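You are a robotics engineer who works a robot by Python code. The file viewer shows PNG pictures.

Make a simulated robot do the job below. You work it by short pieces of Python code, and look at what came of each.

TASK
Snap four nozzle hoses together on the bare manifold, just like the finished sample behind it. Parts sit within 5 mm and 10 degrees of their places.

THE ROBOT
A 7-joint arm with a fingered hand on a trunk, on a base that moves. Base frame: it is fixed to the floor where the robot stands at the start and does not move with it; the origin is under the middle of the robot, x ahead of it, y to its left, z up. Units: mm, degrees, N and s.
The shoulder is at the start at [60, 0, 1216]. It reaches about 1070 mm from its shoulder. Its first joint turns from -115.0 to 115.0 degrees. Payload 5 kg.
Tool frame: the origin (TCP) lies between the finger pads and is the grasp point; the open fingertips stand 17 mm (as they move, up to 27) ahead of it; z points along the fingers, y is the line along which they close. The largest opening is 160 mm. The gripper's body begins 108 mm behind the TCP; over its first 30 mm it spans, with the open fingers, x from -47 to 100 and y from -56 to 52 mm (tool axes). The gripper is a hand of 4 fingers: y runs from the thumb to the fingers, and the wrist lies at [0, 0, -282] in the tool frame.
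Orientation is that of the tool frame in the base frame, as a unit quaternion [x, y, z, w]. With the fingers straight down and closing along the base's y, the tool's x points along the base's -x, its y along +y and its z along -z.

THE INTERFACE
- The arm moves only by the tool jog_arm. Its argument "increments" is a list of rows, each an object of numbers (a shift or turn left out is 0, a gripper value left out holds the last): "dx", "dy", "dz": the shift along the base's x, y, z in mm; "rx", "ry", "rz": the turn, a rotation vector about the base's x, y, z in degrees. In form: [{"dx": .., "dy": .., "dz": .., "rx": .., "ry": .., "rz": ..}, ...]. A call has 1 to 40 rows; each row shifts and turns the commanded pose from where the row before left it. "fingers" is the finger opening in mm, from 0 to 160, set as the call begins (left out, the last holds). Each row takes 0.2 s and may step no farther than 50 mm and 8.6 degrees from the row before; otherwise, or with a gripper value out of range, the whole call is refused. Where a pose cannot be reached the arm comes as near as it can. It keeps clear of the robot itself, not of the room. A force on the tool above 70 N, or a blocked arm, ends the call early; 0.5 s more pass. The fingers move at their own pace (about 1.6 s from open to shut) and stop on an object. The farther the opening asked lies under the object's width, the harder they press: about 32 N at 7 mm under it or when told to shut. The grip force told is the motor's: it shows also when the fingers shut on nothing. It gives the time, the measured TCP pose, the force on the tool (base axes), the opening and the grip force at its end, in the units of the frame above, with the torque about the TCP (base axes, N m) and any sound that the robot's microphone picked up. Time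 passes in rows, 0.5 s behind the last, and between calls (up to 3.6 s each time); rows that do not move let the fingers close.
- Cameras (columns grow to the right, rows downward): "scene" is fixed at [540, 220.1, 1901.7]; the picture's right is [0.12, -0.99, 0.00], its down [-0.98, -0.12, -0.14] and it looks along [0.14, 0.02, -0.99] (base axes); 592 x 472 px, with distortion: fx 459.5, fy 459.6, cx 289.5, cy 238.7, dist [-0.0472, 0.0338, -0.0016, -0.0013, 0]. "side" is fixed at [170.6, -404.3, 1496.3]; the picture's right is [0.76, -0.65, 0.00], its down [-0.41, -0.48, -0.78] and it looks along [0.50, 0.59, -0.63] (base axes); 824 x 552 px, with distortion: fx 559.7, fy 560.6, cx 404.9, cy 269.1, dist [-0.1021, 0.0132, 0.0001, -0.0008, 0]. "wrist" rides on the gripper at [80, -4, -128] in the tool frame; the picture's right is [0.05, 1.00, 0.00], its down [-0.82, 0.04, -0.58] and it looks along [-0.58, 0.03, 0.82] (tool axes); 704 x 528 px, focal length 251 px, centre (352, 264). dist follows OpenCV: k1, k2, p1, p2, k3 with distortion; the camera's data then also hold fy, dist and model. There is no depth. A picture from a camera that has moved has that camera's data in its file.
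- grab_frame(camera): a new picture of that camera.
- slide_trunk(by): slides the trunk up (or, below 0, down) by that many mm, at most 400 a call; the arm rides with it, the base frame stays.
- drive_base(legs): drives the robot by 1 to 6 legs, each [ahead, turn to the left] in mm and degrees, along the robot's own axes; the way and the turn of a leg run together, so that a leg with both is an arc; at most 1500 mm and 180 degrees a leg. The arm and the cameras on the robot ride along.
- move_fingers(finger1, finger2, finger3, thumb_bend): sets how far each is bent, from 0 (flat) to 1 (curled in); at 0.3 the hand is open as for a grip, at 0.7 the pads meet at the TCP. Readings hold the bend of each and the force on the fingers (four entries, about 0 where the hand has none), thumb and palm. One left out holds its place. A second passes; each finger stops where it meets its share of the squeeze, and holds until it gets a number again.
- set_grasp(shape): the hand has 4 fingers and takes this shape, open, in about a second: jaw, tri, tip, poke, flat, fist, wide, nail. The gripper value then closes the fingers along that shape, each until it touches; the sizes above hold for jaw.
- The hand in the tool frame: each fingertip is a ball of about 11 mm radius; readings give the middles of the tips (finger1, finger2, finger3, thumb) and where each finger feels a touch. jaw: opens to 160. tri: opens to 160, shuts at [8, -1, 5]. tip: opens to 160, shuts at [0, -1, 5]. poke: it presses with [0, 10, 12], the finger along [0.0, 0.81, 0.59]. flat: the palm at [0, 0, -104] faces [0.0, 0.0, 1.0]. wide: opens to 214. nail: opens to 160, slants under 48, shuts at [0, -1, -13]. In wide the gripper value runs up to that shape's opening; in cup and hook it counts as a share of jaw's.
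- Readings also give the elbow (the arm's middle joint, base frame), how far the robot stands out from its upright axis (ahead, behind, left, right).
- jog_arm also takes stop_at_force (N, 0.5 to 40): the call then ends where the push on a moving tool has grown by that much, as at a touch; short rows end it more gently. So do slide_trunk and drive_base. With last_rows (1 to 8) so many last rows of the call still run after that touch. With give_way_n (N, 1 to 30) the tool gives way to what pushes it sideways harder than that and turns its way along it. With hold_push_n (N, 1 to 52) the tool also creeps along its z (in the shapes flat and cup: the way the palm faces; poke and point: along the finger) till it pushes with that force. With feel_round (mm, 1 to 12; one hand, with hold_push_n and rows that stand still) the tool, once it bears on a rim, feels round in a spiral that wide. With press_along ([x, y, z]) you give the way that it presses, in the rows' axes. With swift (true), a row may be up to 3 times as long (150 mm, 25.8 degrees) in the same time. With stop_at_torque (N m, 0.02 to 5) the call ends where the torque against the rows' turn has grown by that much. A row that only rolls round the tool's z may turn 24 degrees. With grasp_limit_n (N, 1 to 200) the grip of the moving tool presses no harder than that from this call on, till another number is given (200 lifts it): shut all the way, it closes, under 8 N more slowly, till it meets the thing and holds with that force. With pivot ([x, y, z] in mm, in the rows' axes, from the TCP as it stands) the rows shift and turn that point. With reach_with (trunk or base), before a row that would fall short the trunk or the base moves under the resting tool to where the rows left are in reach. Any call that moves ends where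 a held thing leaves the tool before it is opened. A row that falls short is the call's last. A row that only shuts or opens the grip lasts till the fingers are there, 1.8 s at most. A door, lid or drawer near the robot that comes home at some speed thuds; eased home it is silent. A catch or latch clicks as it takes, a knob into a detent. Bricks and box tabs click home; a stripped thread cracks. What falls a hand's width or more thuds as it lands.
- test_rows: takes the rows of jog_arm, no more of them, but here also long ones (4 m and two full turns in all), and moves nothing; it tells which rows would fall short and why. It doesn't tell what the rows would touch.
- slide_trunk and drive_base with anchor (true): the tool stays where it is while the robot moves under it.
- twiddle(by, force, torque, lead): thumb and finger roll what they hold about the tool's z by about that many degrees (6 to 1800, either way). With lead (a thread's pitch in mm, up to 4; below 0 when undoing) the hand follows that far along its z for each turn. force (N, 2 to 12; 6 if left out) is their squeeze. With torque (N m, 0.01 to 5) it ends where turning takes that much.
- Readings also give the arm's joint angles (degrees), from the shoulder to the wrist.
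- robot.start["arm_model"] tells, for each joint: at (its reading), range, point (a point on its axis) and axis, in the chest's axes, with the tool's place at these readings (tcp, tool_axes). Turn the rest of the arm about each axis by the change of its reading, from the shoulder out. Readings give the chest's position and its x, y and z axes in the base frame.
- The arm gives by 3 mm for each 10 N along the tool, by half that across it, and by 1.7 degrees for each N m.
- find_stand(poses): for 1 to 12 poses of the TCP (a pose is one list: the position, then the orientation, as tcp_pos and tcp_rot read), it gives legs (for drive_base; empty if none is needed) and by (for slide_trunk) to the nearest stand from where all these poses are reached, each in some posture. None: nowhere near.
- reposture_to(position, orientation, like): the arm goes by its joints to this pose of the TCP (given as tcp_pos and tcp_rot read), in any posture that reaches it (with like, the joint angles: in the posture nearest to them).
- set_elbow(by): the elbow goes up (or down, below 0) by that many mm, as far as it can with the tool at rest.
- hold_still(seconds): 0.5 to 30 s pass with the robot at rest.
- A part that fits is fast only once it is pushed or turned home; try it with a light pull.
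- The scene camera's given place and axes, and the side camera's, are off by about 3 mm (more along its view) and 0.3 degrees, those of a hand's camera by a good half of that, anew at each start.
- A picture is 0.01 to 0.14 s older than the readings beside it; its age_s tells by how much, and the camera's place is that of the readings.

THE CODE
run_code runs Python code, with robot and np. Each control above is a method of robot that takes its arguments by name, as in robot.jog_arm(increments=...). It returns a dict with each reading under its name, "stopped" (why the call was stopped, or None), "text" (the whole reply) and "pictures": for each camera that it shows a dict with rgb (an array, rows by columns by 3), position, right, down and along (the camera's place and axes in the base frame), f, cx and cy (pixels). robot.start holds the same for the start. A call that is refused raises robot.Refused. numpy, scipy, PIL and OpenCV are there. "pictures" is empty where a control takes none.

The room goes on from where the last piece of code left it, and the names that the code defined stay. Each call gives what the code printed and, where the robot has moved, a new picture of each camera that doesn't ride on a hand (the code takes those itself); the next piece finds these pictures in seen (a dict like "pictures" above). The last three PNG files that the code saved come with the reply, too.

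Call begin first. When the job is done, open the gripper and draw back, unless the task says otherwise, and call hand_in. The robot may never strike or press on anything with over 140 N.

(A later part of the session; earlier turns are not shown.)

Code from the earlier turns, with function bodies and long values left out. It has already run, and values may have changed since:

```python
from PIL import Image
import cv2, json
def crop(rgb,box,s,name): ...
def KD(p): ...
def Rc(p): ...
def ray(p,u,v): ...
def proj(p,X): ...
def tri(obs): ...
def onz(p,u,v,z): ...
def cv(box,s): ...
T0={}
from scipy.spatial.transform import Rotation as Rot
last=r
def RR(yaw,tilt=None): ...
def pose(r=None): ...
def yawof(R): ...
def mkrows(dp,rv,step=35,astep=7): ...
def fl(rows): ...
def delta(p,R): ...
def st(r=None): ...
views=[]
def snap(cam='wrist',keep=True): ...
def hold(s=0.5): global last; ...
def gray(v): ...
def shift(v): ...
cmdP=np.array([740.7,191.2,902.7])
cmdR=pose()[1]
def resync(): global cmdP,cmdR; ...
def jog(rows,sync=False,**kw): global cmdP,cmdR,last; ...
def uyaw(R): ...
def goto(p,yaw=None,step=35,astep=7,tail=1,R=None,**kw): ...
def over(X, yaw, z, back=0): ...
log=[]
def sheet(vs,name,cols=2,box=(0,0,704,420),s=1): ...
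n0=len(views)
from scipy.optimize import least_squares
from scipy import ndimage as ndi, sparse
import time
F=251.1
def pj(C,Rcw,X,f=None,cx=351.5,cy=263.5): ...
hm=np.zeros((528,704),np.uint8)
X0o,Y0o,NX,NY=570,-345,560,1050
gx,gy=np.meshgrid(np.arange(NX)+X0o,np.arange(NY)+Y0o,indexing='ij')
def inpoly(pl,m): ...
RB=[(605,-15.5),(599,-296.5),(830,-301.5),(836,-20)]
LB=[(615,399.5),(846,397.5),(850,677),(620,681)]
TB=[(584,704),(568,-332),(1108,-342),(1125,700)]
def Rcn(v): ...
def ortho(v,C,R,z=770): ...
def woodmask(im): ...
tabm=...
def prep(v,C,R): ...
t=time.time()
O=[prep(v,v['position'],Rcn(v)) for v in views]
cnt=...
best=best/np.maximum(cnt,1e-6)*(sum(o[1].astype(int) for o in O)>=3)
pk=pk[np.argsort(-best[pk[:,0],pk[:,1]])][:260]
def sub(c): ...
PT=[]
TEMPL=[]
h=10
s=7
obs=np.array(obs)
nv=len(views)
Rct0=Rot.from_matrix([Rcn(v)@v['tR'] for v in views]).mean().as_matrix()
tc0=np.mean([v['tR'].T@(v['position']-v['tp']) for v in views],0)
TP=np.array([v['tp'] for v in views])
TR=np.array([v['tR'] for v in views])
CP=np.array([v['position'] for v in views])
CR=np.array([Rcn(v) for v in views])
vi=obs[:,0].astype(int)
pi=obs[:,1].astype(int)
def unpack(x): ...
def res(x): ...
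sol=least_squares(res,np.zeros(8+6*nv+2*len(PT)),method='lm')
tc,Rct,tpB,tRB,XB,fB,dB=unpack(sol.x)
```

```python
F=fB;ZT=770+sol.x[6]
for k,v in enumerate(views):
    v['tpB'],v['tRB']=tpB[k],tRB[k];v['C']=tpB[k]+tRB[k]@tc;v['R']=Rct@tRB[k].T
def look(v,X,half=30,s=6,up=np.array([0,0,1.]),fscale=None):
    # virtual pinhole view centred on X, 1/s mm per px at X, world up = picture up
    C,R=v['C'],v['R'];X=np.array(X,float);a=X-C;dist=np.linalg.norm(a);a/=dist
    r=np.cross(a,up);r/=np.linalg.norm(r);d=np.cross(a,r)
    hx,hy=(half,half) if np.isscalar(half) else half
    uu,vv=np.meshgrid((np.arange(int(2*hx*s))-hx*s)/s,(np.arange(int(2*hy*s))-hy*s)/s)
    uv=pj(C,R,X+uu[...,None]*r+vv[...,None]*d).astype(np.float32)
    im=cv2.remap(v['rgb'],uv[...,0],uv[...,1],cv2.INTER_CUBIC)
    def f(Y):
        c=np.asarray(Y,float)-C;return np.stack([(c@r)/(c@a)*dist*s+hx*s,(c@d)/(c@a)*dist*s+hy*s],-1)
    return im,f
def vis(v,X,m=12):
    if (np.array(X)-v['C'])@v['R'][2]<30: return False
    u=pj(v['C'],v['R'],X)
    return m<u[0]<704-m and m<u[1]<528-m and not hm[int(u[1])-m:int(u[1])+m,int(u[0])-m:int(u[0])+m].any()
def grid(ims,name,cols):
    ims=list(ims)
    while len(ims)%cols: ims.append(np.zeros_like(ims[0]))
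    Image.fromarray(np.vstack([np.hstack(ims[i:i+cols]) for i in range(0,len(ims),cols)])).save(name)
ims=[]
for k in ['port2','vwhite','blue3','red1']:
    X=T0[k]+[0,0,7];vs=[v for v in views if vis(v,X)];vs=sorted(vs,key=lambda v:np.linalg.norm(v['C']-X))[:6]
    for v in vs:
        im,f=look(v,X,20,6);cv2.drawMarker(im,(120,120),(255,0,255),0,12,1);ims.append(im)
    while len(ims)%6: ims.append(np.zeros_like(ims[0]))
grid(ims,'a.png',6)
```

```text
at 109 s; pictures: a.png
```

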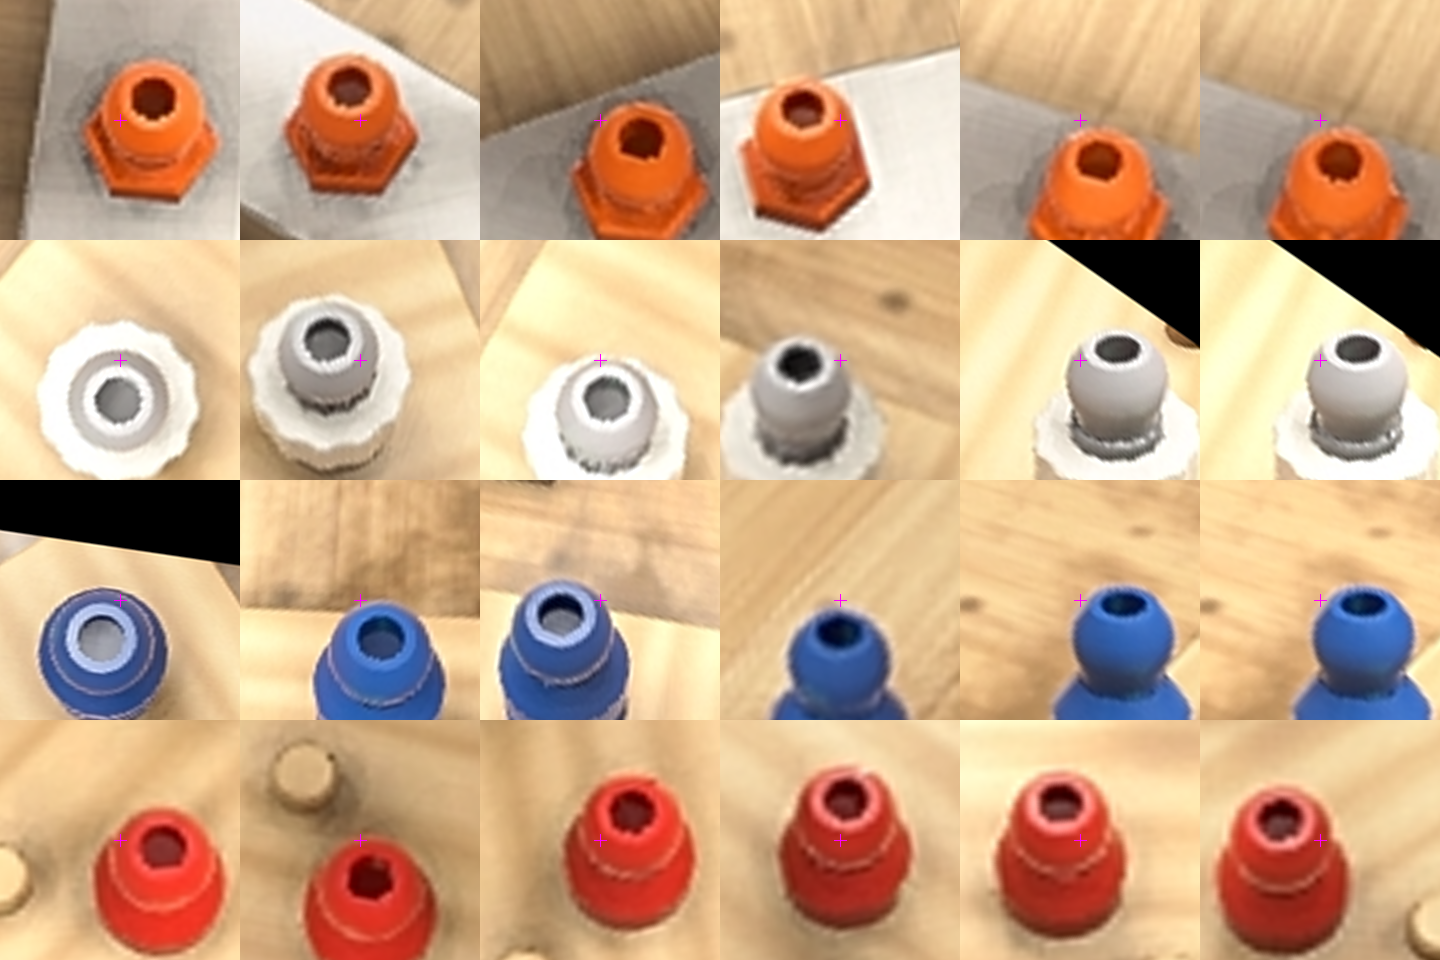

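```python
def hole(v,X,rad=10,s=4):
    n=int((rad+7)*s);a=(np.arange(2*n+1)-n)/s
    ax,ay=np.meshgrid(a,a,indexing='ij')
    G=np.stack([X[0]+ax,X[1]+ay,np.full(ax.shape,X[2])],-1)
    uv=pj(v['C'],v['R'],G).astype(np.float32)
    im=cv2.remap(v['rgb'],uv[...,0],uv[...,1],cv2.INTER_CUBIC).astype(np.float32).max(-1)
    im=np.log(im+15)
    b=(np.arange(12*s+1)-6*s)/s;rr=np.hypot(*np.meshgrid(b,b));th=np.arctan2(*np.meshgrid(b,b))
    sc=[]
    for k in range(8):
        w=np.cos(th-k*np.pi/4)>0.8
        ring=((rr>3.9)&(rr<5.0)&w).astype(np.float32);disc=((rr>2.0)&(rr<3.2)&w).astype(np.float32)
        sc.append(cv2.filter2D(im,-1,ring/ring.sum()-disc/disc.sum()))
    sc=np.array(sc);c=np.sign(sc)*np.sqrt(np.abs(sc));c=c.mean(0)+0.5*c.min(0)
    c=cv2.GaussianBlur(c,(0,0),1.5)
    c[np.hypot(ax,ay)>rad]=-9
    i,j=np.unravel_index(c.argmax(),c.shape)
    return G[i,j],c[i,j]
def trirays(rs):
    A=np.zeros((3,3));b=np.zeros(3)
    for o,d,w in rs:
        d=d/np.linalg.norm(d);M=np.eye(3)-np.outer(d,d);A+=w*M;b+=w*M@o
    X=np.linalg.solve(A,b)
    return X,np.array([np.linalg.norm(np.cross(X-o,d/np.linalg.norm(d))) for o,d,w in rs])
def trihole(X,vs,rad=10):
    for it,ra in enumerate([rad,4,2]):
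        rs=[]
        for v in vs:
            if not vis(v,X,8) or np.linalg.norm(v['C']-X)>340 or (v['C']-X)[2]/np.linalg.norm(v['C']-X)<0.6: continue
            Y,c=hole(v,X,ra)
            if c>0.25: rs.append((v['C'],Y-v['C'],1))
        if len(rs)<2: return X,[]
        X,e=trirays(rs)
        while e.max()>1.0 and len(rs)>3:
            rs.pop(int(e.argmax()));X,e=trirays(rs)
    return X,e
TOP={}
for k in ['port1','port2','port3','port4','vred','green1','black3','blue4','black1','black2','vyel','blue3','blue2','yel1','vwhite','red1','black4','vgreen','white1','blue1']:
    X,e=trihole(T0[k]+[6,1,7],views,7);TOP[k]=X;print(k,X,X-T0[k],np.round(e,1))
```

```text
port1 [777.81 305.38 833.05] [0.58 3.18 5.16] [0.8 1.7 1.8]
port2 [782.78 224.51 832.7 ] [ 6.98 -2.03  4.87] [0.9 0.8 0.7]
port3 [778.07 153.31 830.53] [3.66 1.96 2.48] [0.3 0.3 0.7 0.5]
port4 [780.37  70.19 828.81] [ 7.52 -5.88  1.27] [1.7 2.1 0.8]
vred [821.69 635.78 841.74] [ 6.62 -6.04 11.37] [0.9 0.9]
green1 [811.17 553.7  786.77] [  5.25  -0.21 -24.89] [0.2 0.6 0.6]
black3 [811.67 426.31 849.79] [ 1.53 -3.77 -1.6 ] [0.1 0.1]
blue4 [738.94 507.08 879.44] [7.71 4.28 7.16] [1.4 2.1 0.9]
black1 [707.49 559.78 799.47] [  6.38  -0.74 -12.45] [0.5 0.6 0.3]
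black2 [648.97 567.2  836.7 ] [-2.23 -4.66  3.53] [0.2 0.3 0.4 0.3]
vyel [659.32 505.45 829.85] [ 8.76  2.1  -0.21] [0.9 0.4 1. ]
blue3 [807.73 -48.92 843.78] [ 7.44  4.49 -7.12] [0.9 1.5 2.2]
blue2 [ 799.78 -119.36  853.55] [ 0.55  4.58 23.77] [0.6 0.9 0.4]
yel1 [ 785.56 -175.17  819.47] [ 5.59 -2.78  9.55] [1.9 1.8 1.2]
vwhite [720.2  -54.47 829.25] [ 0.65 -3.3   1.54] [0.3 0.3 0.6 0.7]
red1 [ 695.46 -146.73  804.17] [ 0.17 -6.82 -4.23] [2.3 0.9 1.5]
black4 [ 725.8  -191.82  873.71] [9.16 0.1  3.57] [1.7 1.7 1.8]
vgreen [ 720.32 -264.24  826.78] [ 4.65 -0.5   1.26] [0.5 0.3 0.2]
white1 [670.04 -57.07 844.26] [19.37  5.2  34.77] [1.3 1.3]
blue1 [ 645.16 -248.03  812.34] [ 1.27 -4.89  3.52] [1.6 1.1 1.2]
at 109 s; pictures: none, as the robot has not moved
```

```python
for k in list(TOP):
    X,e=trihole(T0[k]+[-4,-3,5],views,9);TOP[k]=X;print(k,X,X-T0[k],np.round(e,1))
```

```text
port1 [772.4  296.42 832.72] [-4.83 -5.78  4.83] [0.2 0.1 0.2 0.3 0.2 0.6]
port2 [770.79 221.27 832.74] [-5.01 -5.26  4.9 ] [0.  0.  0.  0.  0.  0.1 0.1 0.3 0.1]
port3 [769.   146.19 832.93] [-5.42 -5.16  4.89] [0.  0.  0.  0.  0.  0.2 0.1 0.3 0.2]
port4 [767.09  71.29 833.15] [-5.76 -4.78  5.61] [0.2 0.1 0.1 0.1 0.3 0.1 0.2]
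vred [811.04 633.26 834.52] [-4.03 -8.56  4.16] [0.6 0.2 0.  0.6]
green1 [802.25 547.12 816.43] [-3.67 -6.79  4.77] [0.3 0.3 0.2 0.3 0.  0.5]
black3 [806.04 423.28 857.29] [-4.1  -6.79  5.9 ] [0.2 0.2 0.4 0.2]
blue4 [727.62 494.91 876.21] [-3.6  -7.89  3.93] [0.2 0.2 0.1 0.4 0.1 0.3]
black1 [698.95 554.08 816.43] [-2.17 -6.44  4.51] [0.6 0.2 0.8 0.3 0.6 0.3]
black2 [649.   567.09 836.81] [-2.21 -4.76  3.64] [0.3 0.3 0.3 0.3]
vyel [647.24 496.85 833.93] [-3.32 -6.5   3.88] [0.3 0.2 0.4 0.3 0.5]
blue3 [794.16 -56.86 857.18] [-6.13 -3.45  6.28] [0.2 0.3 0.3 0.4 0.1]
blue2 [ 792.29 -126.87  837.4 ] [-6.94 -2.93  7.62] [0.3 0.3 0.1 0.3 0.4 0. ]
yel1 [ 773.18 -175.18  816.6 ] [-6.78 -2.79  6.67] [0.  0.  0.  0.  0.3 0.2]
vwhite [713.99 -55.02 835.16] [-5.56 -3.85  7.46] [0.  0.  0.  0.  0.2 0.1 0.1 0.2]
red1 [ 688.95 -143.13  816.75] [-6.35 -3.23  8.35] [0.2 0.3 0.2 0.3 0.2 0.2]
black4 [ 710.82 -194.92  877.44] [-5.82 -3.    7.29] [0.4 0.1 0.3 0.2 0.2 0.3]
vgreen [ 709.03 -265.29  835.02] [-6.64 -1.55  9.5 ] [0.1 0.1 0.1 0.2]
white1 [645.83 -66.12 817.03] [-4.84 -3.84  7.53] [0.3 0.2 0.4 0.5 0.5]
blue1 [ 638.42 -245.13  817.28] [-5.48 -1.99  8.47] [0.  0.3 0.2 0.2 0.3]
at 109 s; pictures: none, as the robot has not moved
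```

```python
def axial(v,xy,z0,z1,hw=22,s=8):
    # picture on the vertical plane through the axis, facing the camera
    a=np.array(xy[:2])-v['C'][:2];a/=np.linalg.norm(a);r=np.array([a[1],-a[0],0])
    uu,zz=np.meshgrid((np.arange(2*hw*s)-hw*s)/s,z1-np.arange(int((z1-z0)*s))/s)
    X=np.array([xy[0],xy[1],0])+uu[...,None]*r+zz[...,None]*np.array([0,0,1.])
    uv=pj(v['C'],v['R'],X).astype(np.float32)
    im=cv2.remap(v['rgb'],uv[...,0],uv[...,1],cv2.INTER_CUBIC)
    for z in range(int(np.ceil(z0/10)*10),int(z1),10):
        y=int((z1-z)*s);cv2.line(im,(0,y),(14,y),(255,0,255),1);cv2.putText(im,str(z),(16,y+4),0,0.4,(255,0,255),1)
    for u in range(-20,21,5): cv2.line(im,((u+hw)*s,0),((u+hw)*s,10),(255,0,255),1)
    el=np.degrees(np.arctan2(v['C'][2]-(z0+z1)/2,np.linalg.norm(np.array(xy[:2])-v['C'][:2])))
    cv2.putText(im,'el %d'%el,(2*hw*s-60,30),0,0.5,(255,0,255),1)
    return im
def elev(v,X): return np.degrees(np.arcsin((v['C']-X)[2]/np.linalg.norm(v['C']-X)))
NZ={'flare':np.array([780.2,-250.2,820]),'flat':np.array([640,-123,825.]),'cone':np.array([690,427,825.]),'elbow':np.array([730,636,815.])}
ims=[]
for k in ['blue3','vwhite','green1','port3']:
    X=TOP[k];vs=[v for v in views if vis(v,X) and vis(v,[X[0],X[1],790])];v=min(vs,key=lambda v:elev(v,X)+np.linalg.norm(v['C']-X)/15)
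    ims.append(axial(v,X,765,870))
grid(ims,'a.png',4)
ims=[]
for k in NZ:
    X=NZ[k];vs=[v for v in views if vis(v,X) and vis(v,[X[0],X[1],790])];vs=sorted(vs,key=lambda v:np.linalg.norm(v['C']-X))[:6]
    for v in vs:
        im,f=look(v,X-[0,0,15],30,4);cv2.drawMarker(im,(120,120),(255,0,255),0,12,1);ims.append(im)
    while len(ims)%6: ims.append(np.zeros_like(ims[0]))
grid(ims,'b.png',6)
```

```text
at 109 s; pictures: a.png, b.png
```

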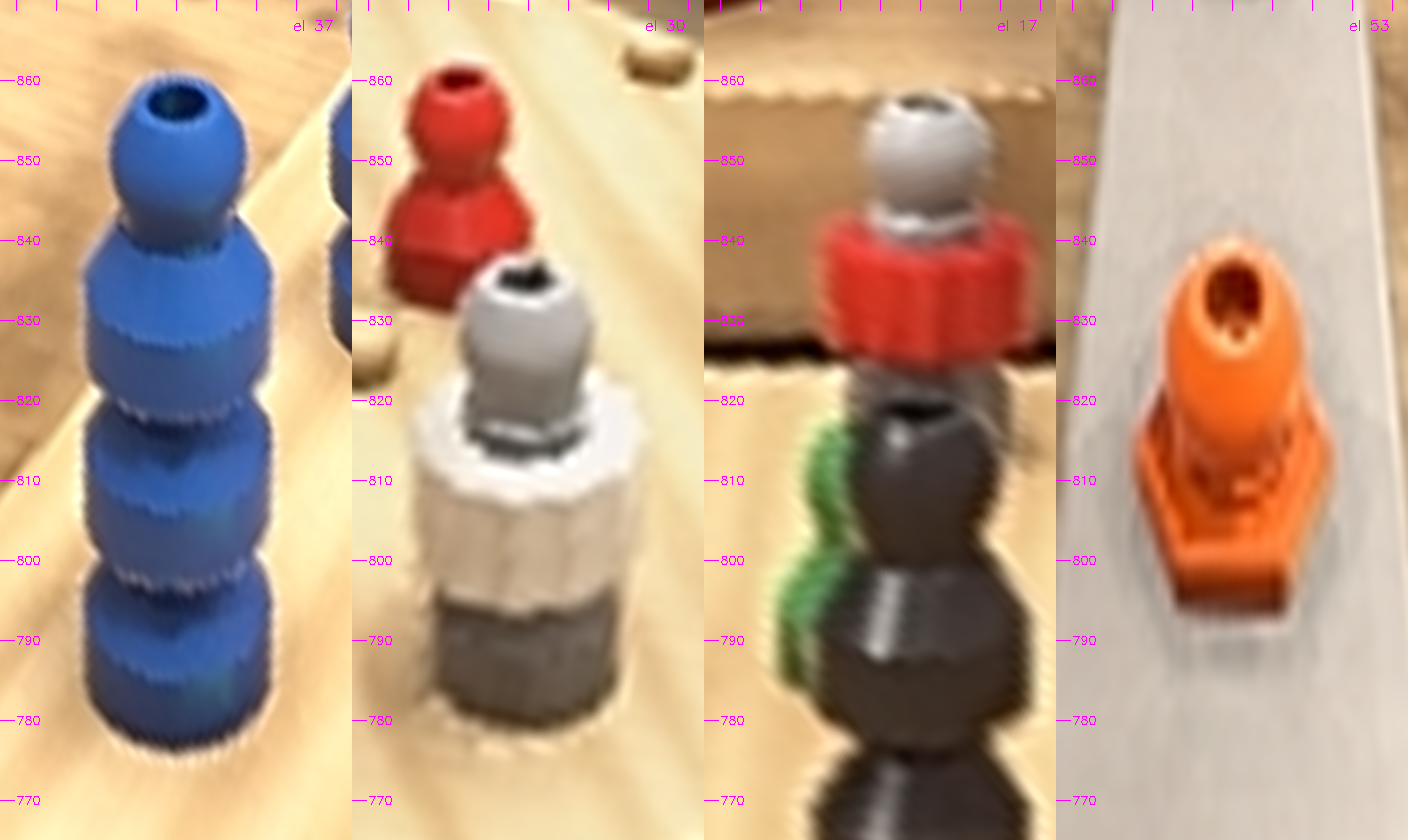

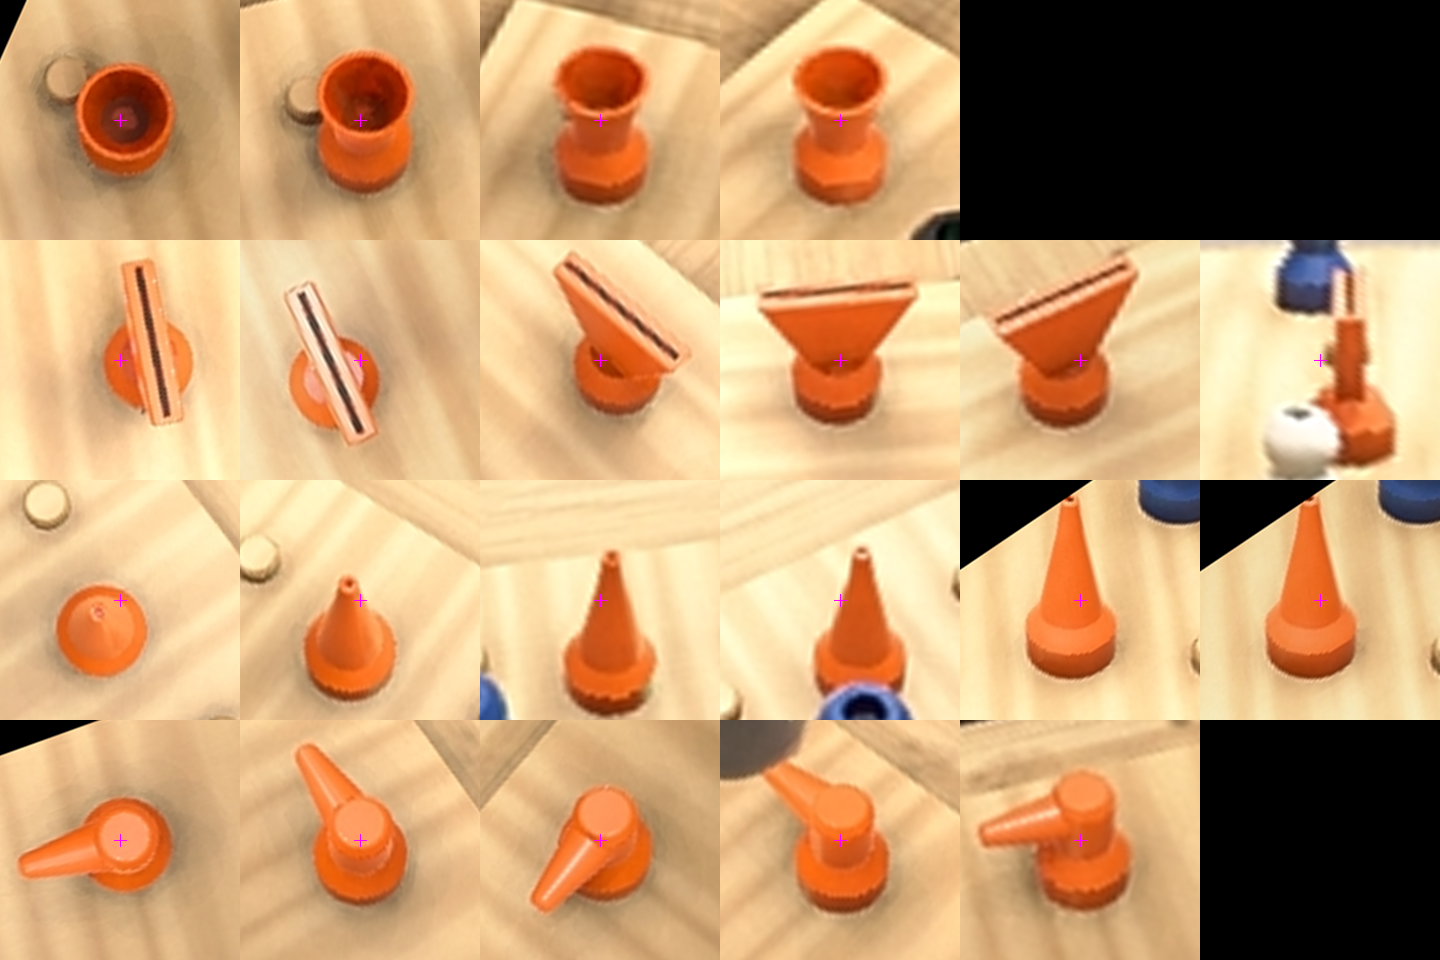

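```python
def snap(cam='wrist',keep=False):
    r=robot.grab_frame(camera=cam); p=dict(r['pictures'][cam])
    p['tp'],p['tR']=pose(last)
    if cam=='wrist':
        # blend the two noisy pose readings
        R2=Rcn(p).T@Rct0
        tR=Rot.from_matrix([p['tR'],R2]).mean().as_matrix()
        tp=0.5*(p['tp']+p['position']-tR@tc0)
        p['tpB'],p['tRB']=tp,tR;p['C']=tp+tR@tc;p['R']=Rct@tR.T
        p['tips']=np.array(last['fingertips']);p['w']=last['width']
        if keep: views.append(p)
    return p
goto([700,190,960],-90,fingers=40);goto([680,190,860],-90,tail=3);st()
v=snap()
def tray(u,v_):
    return Rct.T@np.array([(u-351.5)/F,(v_-263.5)/F,1])
def sphere_outline(C,X,r,n=48):
    a=np.array(X,float)-C;d=np.linalg.norm(a);a/=d
    e1=np.cross(a,[0.3,0.9,0.1]);e1/=np.linalg.norm(e1);e2=np.cross(a,e1);t=np.linspace(0,2*np.pi,n)
    return X-a*r*r/d+r*np.sqrt(1-r*r/d/d)*(np.cos(t)[:,None]*e1+np.sin(t)[:,None]*e2)
def zoom(v,box,s):
    im=cv2.resize(v['rgb'][box[1]:box[3],box[0]:box[2]],None,fx=s,fy=s,interpolation=cv2.INTER_CUBIC)
    return im,(lambda uv:(np.asarray(uv)+0.5-np.array(box[:2]))*s-0.5)
def poly(im,uv,c=(255,0,255)): cv2.polylines(im,[np.round(uv*8).astype(np.int32)],False,c,1,cv2.LINE_AA,3)
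im,f=zoom(v,(140,170,660,400),3)
for t_ in v['tips']: poly(im,f(pj(tc,Rct,sphere_outline(tc,t_,11))))
Image.fromarray(im).save('a.png');print(v['tips'])
```

```text
p [679.2 191.3 861.4] yaw -90.2 z [0.004, -0.004, -1.0] F [0.26, -0.05, -0.41] T [0.02, 0.01, -0.03] w 40.8 g 0.1 J [-18.5, 38.0, -21.2, 127.1, 32.0, 24.1, -40.9]
[[ 29.9 124.8 -14.9]
 [  0.   31.4   5.4]
 [-30.6 124.8 -15.5]
 [  0.4 -31.8   3.7]]
at 115 s; pictures: scene, side, a.png
```

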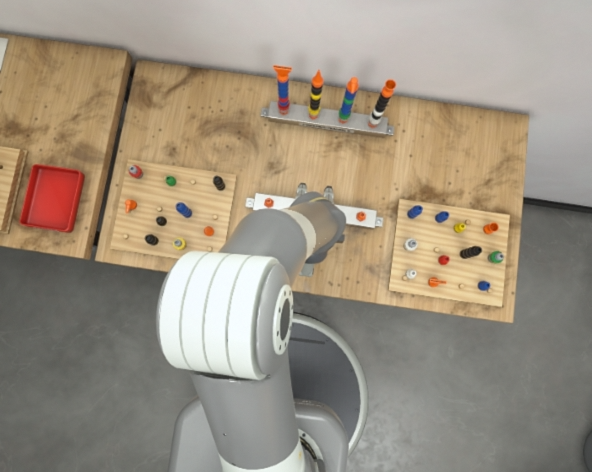

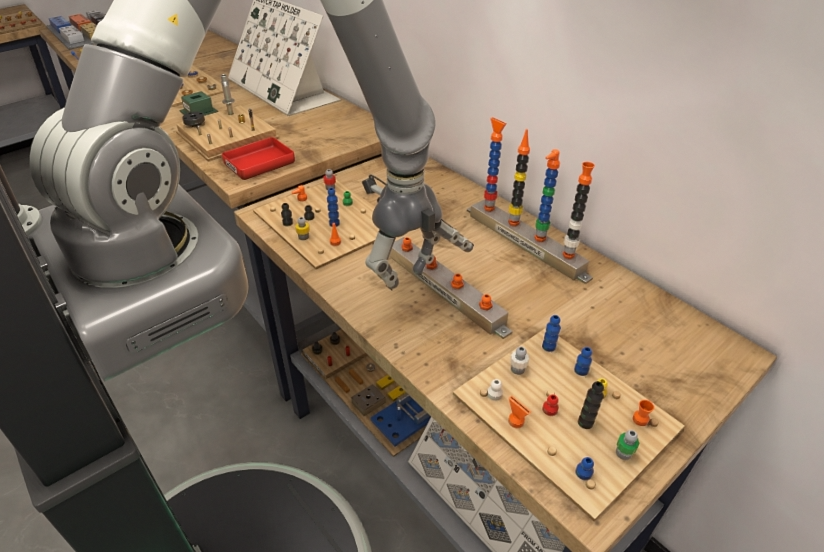

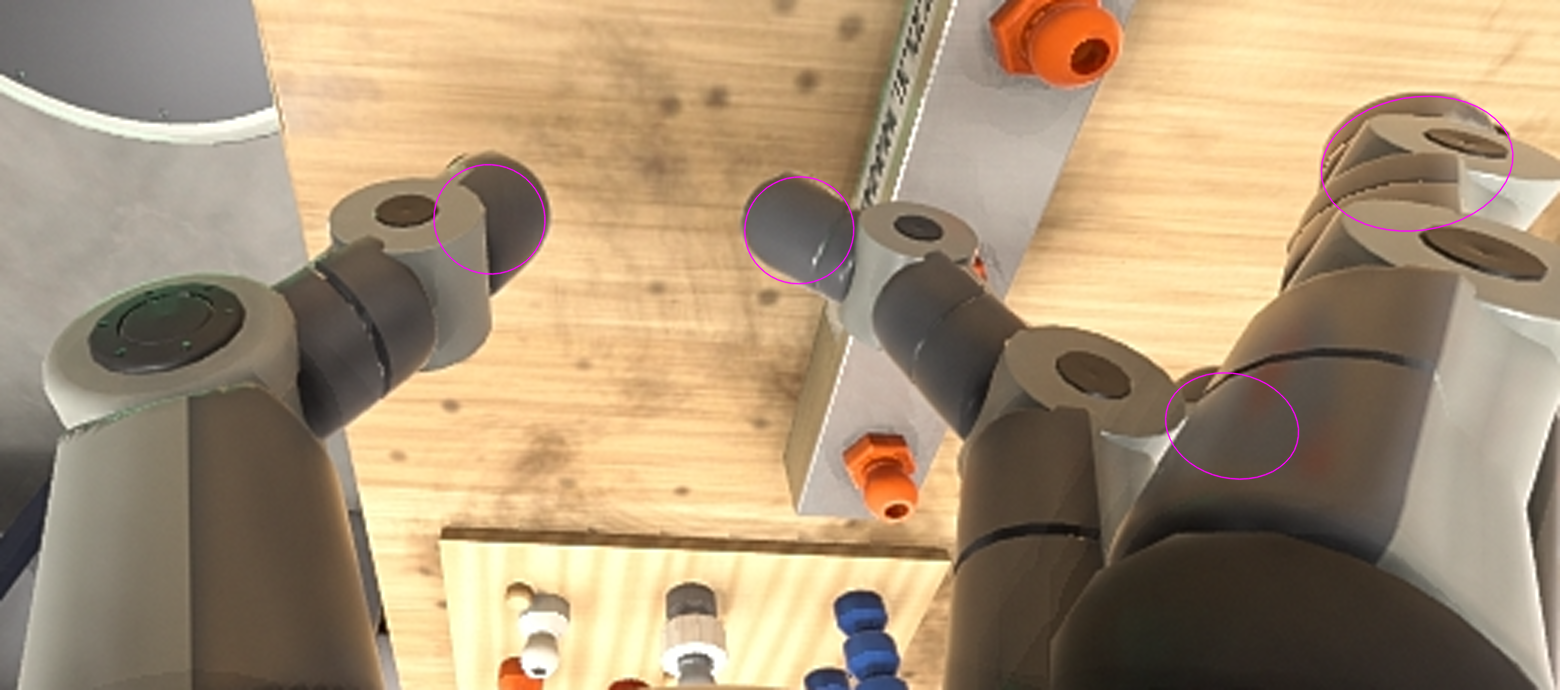

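```python
goto([660,190,880],-90);goto([660,190,880],0);goto([660,190,810],0,tail=3);st()
v=snap(keep=True)
r=jog([dict(dz=-1.5)]*16,stop_at_force=2.5);print(r['text'])
r=hold(1);st();print(r['fingertips'],r['finger forces'])
v=snap(keep=True);vt=v
goto(cmdP+[0,0,30]);st()
def plane_pt(u,v_,x):
    d=tray(u,v_);return tc+d*(x-tc[0])/d[0]
for n,(a,b),x in [('f2 dip',(918,227),13),('f2 pip',(1093,375),15),('th ip',(406,210),15),('th mp',(166,328),17),('f1 dip',(1465,143),43),('f1 pip',(1483,256),45)]:
    print(n,plane_pt(140+a/3,170+b/3,x))
```

```text
p [657.6 188.2 810.1] yaw -0.2 z [0.0, 0.0, -1.0] F [0.31, -0.05, -0.57] T [0.0, 0.01, -0.02] w 40.8 g 0.0 J [0.3, 42.5, -1.0, 128.3, 1.4, 10.6, -97.7]
STOPPED: stopped in row 10: the force on the tool changed by as much as was asked; the commanded pose now lies on the row's line, as far along as the tool got
clock: 122.6
tcp_pos: [659.7, 190.8, 798.3]
tcp_rot: [0.002, 1.0, 0.0, 0.0]
ft_force: [-0.2, -0.2, 0.4]
ft_torque: [0.0, 0.03, 0.02]
width: 40.9
grasp_force: 0.1
shape: tip
bend: [0.01, 0.6, 0.01, 0.6]
finger forces: [0.1, 0.6, 0.0, 0.1, 0.2, 0.0]
fingertips: [[29.9, 124.8, -14.9], [0.0, 31.4, 5.4], [-30.6, 124.8, -15.5], [0.4, -31.8, 3.7]]
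touch: [-, [0.4, 29.1, 17.9], -, -]
joint angles: [0.2, 44.5, -0.8, 127.5, 1.6, 9.3, -97.0]
elbow: [565.5, 194.3, 1461.7]
joints allow a turn about the tool's z of: [350.0, -140.0]
trunk travel left (down, up): [-825.0, 165.0]
robot x, y, heading: [207.5, 202.3, -0.4]
stands out: [504.0, 302.0, 345.0, 345.0]
chest position: [207.1, 199.2, 1215.7]
chest axes: [[1.0, -0.0038, 0.0], [0.0038, 1.0, -0.0001], [0.0, 0.0001, 1.0]]
stopped in row 10: the force on the tool changed by as much as was asked; the commanded pose now lies on the row's line, as far along as the tool got
p [659.7 190.9 798.8] yaw -0.2 z [0.0, 0.002, -1.0] F [-0.08, 0.08, 1.09] T [0.03, 0.0, -0.02] w 39.3 g 0.0 J [0.4, 44.5, -0.7, 127.5, 1.6, 9.3, -97.1]
[[29.9, 124.8, -14.9], [-0.5, 30.9, 7.9], [-30.6, 124.8, -15.5], [0.4, -31.8, 3.7]] [0.0, 2.1, 0.1, 0.0, 0.0, 0.0]
p [660.1 189.7 827.6] yaw -0.2 z [0.0, 0.0, -1.0] F [0.0, -0.4, 0.1] T [0.0, -0.01, -0.02] w 40.9 g 0.0 J [0.1, 39.8, -1.1, 129.0, 0.2, 12.9, -97.6]
f2 dip [ 13.    47.22 -13.92]
f2 pip [ 15.    57.58 -54.04]
th ip [ 15.   -40.98 -19.21]
th mp [ 17.   -62.06 -54.21]
f1 dip [ 43.   103.82 -37.65]
f1 pip [ 45.    74.23 -69.72]
at 124 s; pictures: scene, side
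```

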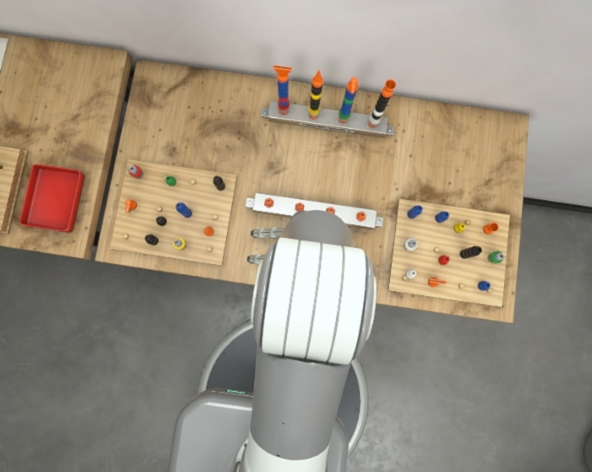

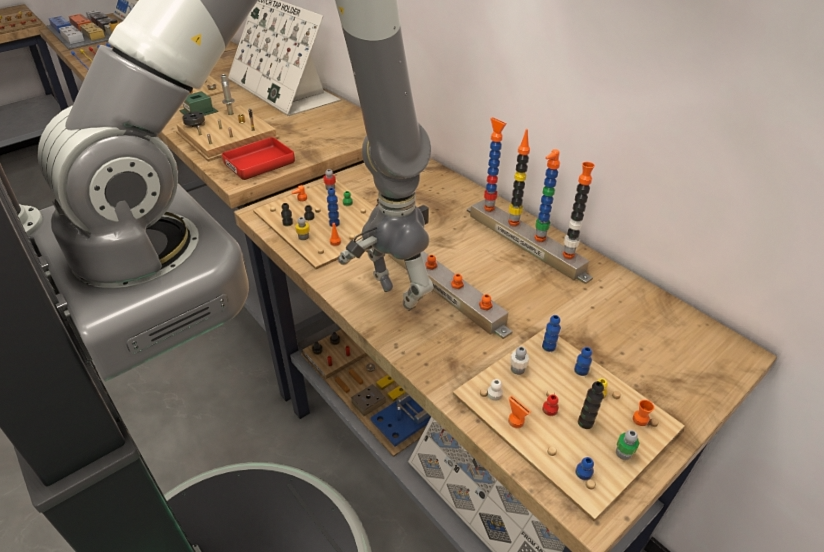

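```python
# rebuild the map templates at the right plane
ZT=770+sol.x[6]
def prep2(v):
    im,ok,dist=ortho(v,v['C'],v['R'],ZT)
    ok=ok&woodmask(im)&tabm2&(dist<470)
    g=np.log(im[...,1].astype(np.float32)+20)
    hp=cv2.GaussianBlur(g,(0,0),1.2)-cv2.GaussianBlur(g,(0,0),5)
    return hp,ok,dist
sh_=np.array([-5,-5])
tabm2=inpoly(np.array(TB)+sh_,-4)&~inpoly(np.array(RB)+sh_,8)&~inpoly(np.array(LB)+sh_,8)&~inpoly(np.array([(745,15),(800,15),(805,365),(750,365)])+sh_,4)&~inpoly(np.array([(985,5),(1045,5),(1050,365),(990,365)])+sh_,4)
num=np.zeros((NX,NY));den=np.zeros((NX,NY))
for v in views[:nv]:
    hp,ok,d=prep2(v);ok=cv2.erode(ok.astype(np.uint8),np.ones((9,9),np.uint8))>0
    w=ok*(300/d)**8;num+=w*hp;den+=w
MAP=(num/np.maximum(den,1e-9)).astype(np.float32);mok=cv2.erode((den>0.05).astype(np.uint8),np.ones((21,21),np.uint8))>0
e=cv2.cornerMinEigenVal(MAP,9,3)*mok
MK=np.argwhere((e==ndi.maximum_filter(e,13))&(e>0));MK=MK[np.argsort(-e[MK[:,0],MK[:,1]])][:450]
def locate(v,verbose=False):
    hp,ok,d=prep2(v);ok=cv2.erode(ok.astype(np.uint8),np.ones((21,21),np.uint8))>0
    Xs=[];us=[];h=10;s=5
    for i,j in MK:
        if not ok[i,j] or min(i,j)<h+s or i>=NX-h-s or j>=NY-h-s: continue
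        m=sub(cv2.matchTemplate(hp[i-h-s:i+h+s+1,j-h-s:j+h+s+1],MAP[i-h:i+h+1,j-h:j+h+1],cv2.TM_CCOEFF_NORMED))
        if m is None or m[2]<0.7: continue
        Xs.append([i+X0o,j+Y0o,ZT]);us.append(pj(v['C'],v['R'],[i+X0o+m[0]-s,j+Y0o+m[1]-s,ZT]))
    v['nloc']=len(Xs)
    if len(Xs)<3: return v
    Xs=np.array(Xs);us=np.array(us)
    def mk(x):
        tp=v['tpB']+x[:3];tR=Rot.from_rotvec(x[3:]/1000).as_matrix()@v['tRB'];return tp,tR,tp+tR@tc,Rct@tR.T
    def rs(x):
        tp,tR,C,R=mk(x);e=(pj(C,R,Xs)-us)/0.25;e=e/np.sqrt(np.sqrt(1+(e**2).sum(1,keepdims=True)/4))
        return np.r_[e.ravel(),x[:3]/0.6,x[3:]/1.3]
    s_=least_squares(rs,np.zeros(6));v['tpB'],v['tRB'],v['C'],v['R']=mk(s_.x)
    if verbose: print('loc n',len(Xs),s_.x,'rms %.2f'%(0.25*np.sqrt(np.mean(s_.fun[:-6]**2))))
    return v
t=time.time();locate(vt,True);locate(views[-2],True);print(vt['tpB'],vt['C'],vt['C'][2]-ZT,time.time()-t)
Image.fromarray(np.clip(128+MAP*1500,0,255).astype(np.uint8)[::-1,::-1]).save('a.png')
```

```text
loc n 18 [-0.03  0.14  0.27 -0.29  0.43  0.27] rms 0.37
loc n 23 [ 0.28  0.94  0.5  -0.76  0.03  0.89] rms 0.28
[659.88 190.72 798.99] [580.55 184.78 927.16] 148.9478300240254 0.4025135040283203
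at 124 s; pictures: a.png
```

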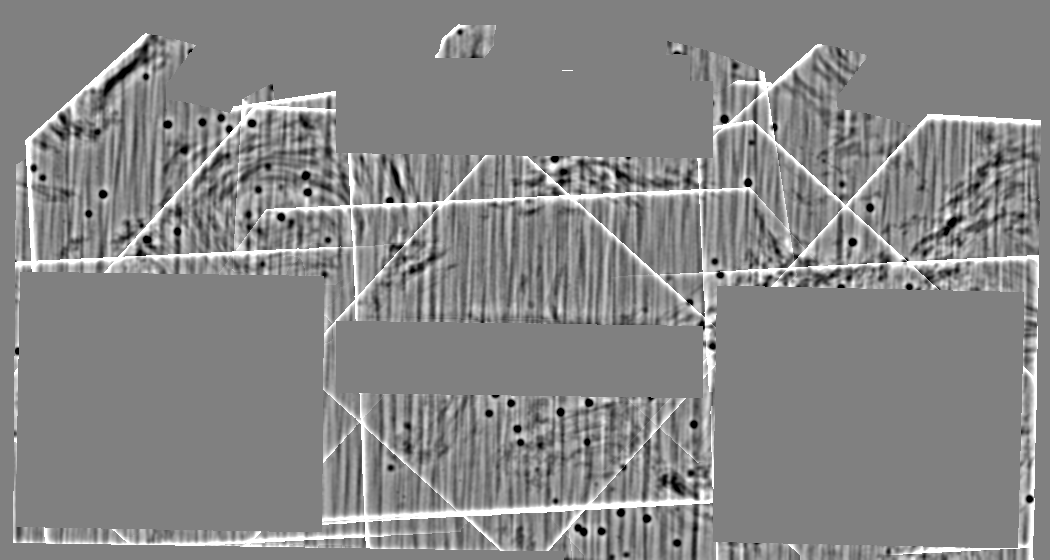

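```python
def prep2(v):
    im,ok,dist=ortho(v,v['C'],v['R'],ZT)
    ok=ok&woodmask(im)&tabm2&(dist<520)
    ok=cv2.erode(ok.astype(np.uint8),np.ones((7,7),np.uint8))>0
    g=np.log(im[...,1].astype(np.float32)+20);m=ok.astype(np.float32)
    B=lambda s:cv2.GaussianBlur(g*m,(0,0),s)/np.maximum(cv2.GaussianBlur(m,(0,0),s),1e-3)
    return ((B(1.2)-B(5))*m).astype(np.float32),ok,dist
def buildmap(vs):
    global MAP,MK
    num=np.zeros((NX,NY));den=np.zeros((NX,NY))
    for v in vs:
        hp,ok,d=prep2(v);w=np.minimum(cv2.distanceTransform(ok.astype(np.uint8),cv2.DIST_L2,3)/10,1)**2*(300/np.maximum(d,250))**8;num+=w*hp;den+=w
    MAP=(num/np.maximum(den,1e-9)).astype(np.float32);mok=cv2.erode((den>0.02).astype(np.uint8),np.ones((19,19),np.uint8))>0
    e=cv2.cornerMinEigenVal(MAP,9,3)*mok
    MK=np.argwhere((e==ndi.maximum_filter(e,13))&(e>0));MK=MK[np.argsort(-e[MK[:,0],MK[:,1]])][:450]
buildmap(views[:nv]);locate(vt,True);print(vt['C'][2]-ZT)
ZB=784.2
# nozzle features picked in the enlarged crops (b.png of the earlier step)
def lookray(v,X,x,y,half=30,s=4):
    C=v['C'];a=X-C;a=a/np.linalg.norm(a);r=np.cross(a,[0,0,1.]);r/=np.linalg.norm(r);d=np.cross(a,r)
    return C,X+(x/s-half)*r+(y/s-half)*d-C,1
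def nzviews(k):
    X=NZ[k];vs=[v for v in views[:nv] if vis(v,X) and vis(v,[X[0],X[1],790])];return sorted(vs,key=lambda v:np.linalg.norm(v['C']-X))[:6]
def nztri(k,row,pts):
    vs=nzviews(k);return trirays([lookray(vs[int(x//240)],NZ[k]-[0,0,15],x%240,y-240*row) for x,y in pts])
print('flare',nztri('flare',0,[(125,112),(366,95),(602,80),(840,79)]))
print('flat a',nztri('flat',1,[(137,261),(363,440),(567,259),(916,288),(1131,264)]),nztri('flat',1,[(168,424),(299,286),(686,364),(761,300),(997,328)]))
print('cone',nztri('cone',2,[(98,612),(348,584),(611,556),(862,553),(1071,499)]))
print('elbow',nztri('elbow',3,[(125,836),(361,822),(607,813),(843,808),(1084,794)]),nztri('elbow',3,[(21,865),(304,749),(539,907),(981,836)]))
```

```text
loc n 27 [-0.08  0.01  0.03  0.29 -0.39  0.42] rms 0.26
148.9412898673337
flare (array([ 779.28, -249.01,  821.78]), array([0.17, 0.27, 0.02, 0.13]))
flat a (array([ 640.62, -126.94,  850.67]), array([11.94, 19.67,  5.65, 21.86, 14.37])) (array([ 628.37, -118.04,  816.4 ]), array([14.12, 17.47, 12.72, 23.38, 20.02]))
cone (array([688.65, 434.67, 835.48]), array([0.34, 0.42, 0.16, 0.6 , 0.39]))
elbow (array([731.13, 635.3 , 817.8 ]), array([0.22, 0.32, 0.43, 0.42, 0.38])) (array([705.29, 636.17, 810.73]), array([0.27, 0.33, 0.64, 0.5 ]))
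at 124 s; pictures: none, as the robot has not moved
```

```python
import itertools
A=[(137,261),(363,440),(567,259),(916,288),(1131,264)];B=[(168,424),(299,286),(686,364),(761,300),(997,328)]
bst=min(((nztri('flat',1,[(A[i],B[i])[s] for i,s in enumerate((0,)+c)])[1].sum(),c) for c in itertools.product([0,1],repeat=4)))
c=(0,)+bst[1]
fa=nztri('flat',1,[(A[i],B[i])[s] for i,s in enumerate(c)]);fb=nztri('flat',1,[(A[i],B[i])[1-s] for i,s in enumerate(c)]);print(fa,fb)
d=fa[0]-fb[0];print('flat dir',np.degrees(np.arctan2(d[1],d[0])), 'elbow dir',np.degrees(np.arctan2(636.17-635.3,705.29-731.13)))
d=TOP['port1']-TOP['port4'];print('manifold dir',np.degrees(np.arctan2(d[1],d[0])))
TOP['flat']=(fa[0]+fb[0])/2;TOP['flare']=np.array([779.28,-249.01,821.8]);TOP['cone']=np.array([688.65,434.67,835.5]);TOP['elbow']=np.array([731.13,635.3,817.8])
for k in TOP:
    if k[-1]=='1' and k[0]!='p': TOP[k][2]=816.7
    if k[0]=='v': TOP[k][2]=834.7
    if k[0]=='b' and k[-1] in '234': TOP[k][2]=816.7+20.25*(int(k[-1])-1)
    if k[0]=='p': TOP[k][2]=832.9
def handpts(w):
    ch=[[(0,w/2+11,7,11),(0,w/2+27,-13,13),(0,w*.3+46,-54,16),(0,35,-110,18)],
        [(0,-w/2-13,5,13),(0,-w/2-21,-19,15),(0,-w*.35-48,-54,20),(0,-35,-110,20)]]
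    for x in (30,-30): ch.append([(x,124,-13,11),(x,104,-38,14),(x,74,-70,16),(x,35,-110,18)])
    ch.append([(0,0,-140,40),(85,-4,-130,25)])
    return np.vstack([np.linspace(c[i],c[i+1],7) for c in ch for i in range(len(c)-1)])
def obstacles(names):
    o=[]
    for k in names:
        X=TOP[k];r=14.5 if k[0]=='v' else 12
        o.append((X[0],X[1],X[2],r,k))
        if k=='flat': o+=[(X[0],X[1]+s,X[2],5,k) for s in(-17,17)]
        if k=='elbow': o+=[(X[0]-s,X[1],X[2]-3,5,k) for s in(14,24)]
    return o
def clearance(p,yaw,w,obs_):
    H=handpts(w);Wp=np.array(p)+H[:,:3]@RR(yaw).T;b=(1e9,None)
    for x,y,z,r,k in obs_:
        dr=np.hypot(Wp[:,0]-x,Wp[:,1]-y)-r;dz=Wp[:,2]-z
        d=np.where((dr>0)&(dz>0),np.hypot(dr,dz),np.maximum(dr,dz))-H[:,3]
        if d.min()<b[0]: b=(d.min(),k)
    return b
ORDER=['vwhite','vgreen','vyel','vred','blue3','black3','black1','blue1','white1','red1','black4','blue4','green1','yel1','blue2','black2','elbow','flat','cone','flare']
def graspz(k):
    if k in('flat','cone','flare','elbow'): return ZB+17+7
    if k[0]=='v': return ZB+25+7
    return TOP[k][2]-12+7
yaws=np.arange(30,-256,-15)
print(' '*8,' '.join('%4d'%y for y in yaws))
for i,k in enumerate(ORDER):
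    ob=obstacles(ORDER[i+1:]+['port1','port4'])
    print('%-8s'%k,' '.join('%4d'%min(99,clearance([*TOP[k][:2],graspz(k)],y,40,ob)[0]) for y in yaws))
```

```text
(array([ 631.78, -141.97,  826.99]), array([0.77, 0.62, 0.75, 0.78, 0.83])) (array([ 632.75, -103.41,  827.17]), array([0.17, 0.45, 0.63, 0.34, 0.65]))
flat dir -91.43876193937075 elbow dir 178.07165225972972
manifold dir 88.64817363486979
           30   15    0  -15  -30  -45  -60  -75  -90 -105 -120 -135 -150 -165 -180 -195 -210 -225 -240 -255
vwhite     30   30    0   -6   -5   -1    2   -4   -1   -3   -8    1   -7   -9    8  -10   -5    3   -4    0
vgreen     -6  -10  -15   -9   -9    3    6    2    4   11   13   19    4  -11  -23  -14    1   16   11    7
vyel        2    1   -4    0   10    7  -10  -17   -5  -14  -12    2    0    1   -2    0    9   14   10   -4
vred       34   27   23   23   28   34   26   19   16   18   24   33   31   20   17   11    8    1    4    2
blue3      21   16   14   15   20   27   35   44   52   47   39   31   23   16   14   11   21   10   27   38
black3    -11    8   32   37   44   66   67   60   47   34   25   23   28   29   21   26   21   30   35   19
black1    -26  -19   -3   11   15   16    9   -2  -13  -16  -13  -11  -19  -13  -10  -14   -2   21   12    0
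blue1       4  -13    0  -12  -18  -12   -4  -21   -6   -7   14   39   38   36   34   25    9   -2   -5    4
white1     13    2   -6  -15  -11   -1    8   18   15   11   11   -3    6   -5   -8  -14   -9    1   11   19
red1      -23  -22   -9    4   17   14   -7   -3   -7   -6   -5   -7  -20  -19   -6    0    9   20   13    0
black4     47   51   59   49   39   39   38   41   43   46   50   51   53   57   59   53   48   44   42   41
blue4      38   40   34   30   28   29   32   38   45   52   56   55   48   42   36   32   30   31   34   39
green1     -2    4   28   53   74   70   74   72   66   55   45   40   41   47   57   29    9   23    9   11
yel1       14    6   -6  -18  -17   -5    7   18   26   34   32   23   12    3   -8  -16  -16   -6    4   15
blue2      54   52   52   54   63   71   80   87   84   86   85   60   32   12   12   12   14   37   32   16
black2     64   60   51   34   19   19   18   21   41   63   45   14   -1    8   -1   21   40   39   42   48
elbow      99   99   99   99   99   99   99   99   99   99   99   99   87   63   54   60   55   71   99   99
flat       99   99   99   87   88   86   91   99   76   51   43   47   45   64   93   99   99   99   99   99
cone       72   76   85   98   99   99   99   99   84   57   28   11   23   11   32   61   88   99   98   99
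flare      99   99   99   99   99   99   99   99   99   99   99   99   99   99   99   99   99   99   99   99
at 124 s; pictures: none, as the robot has not moved
```

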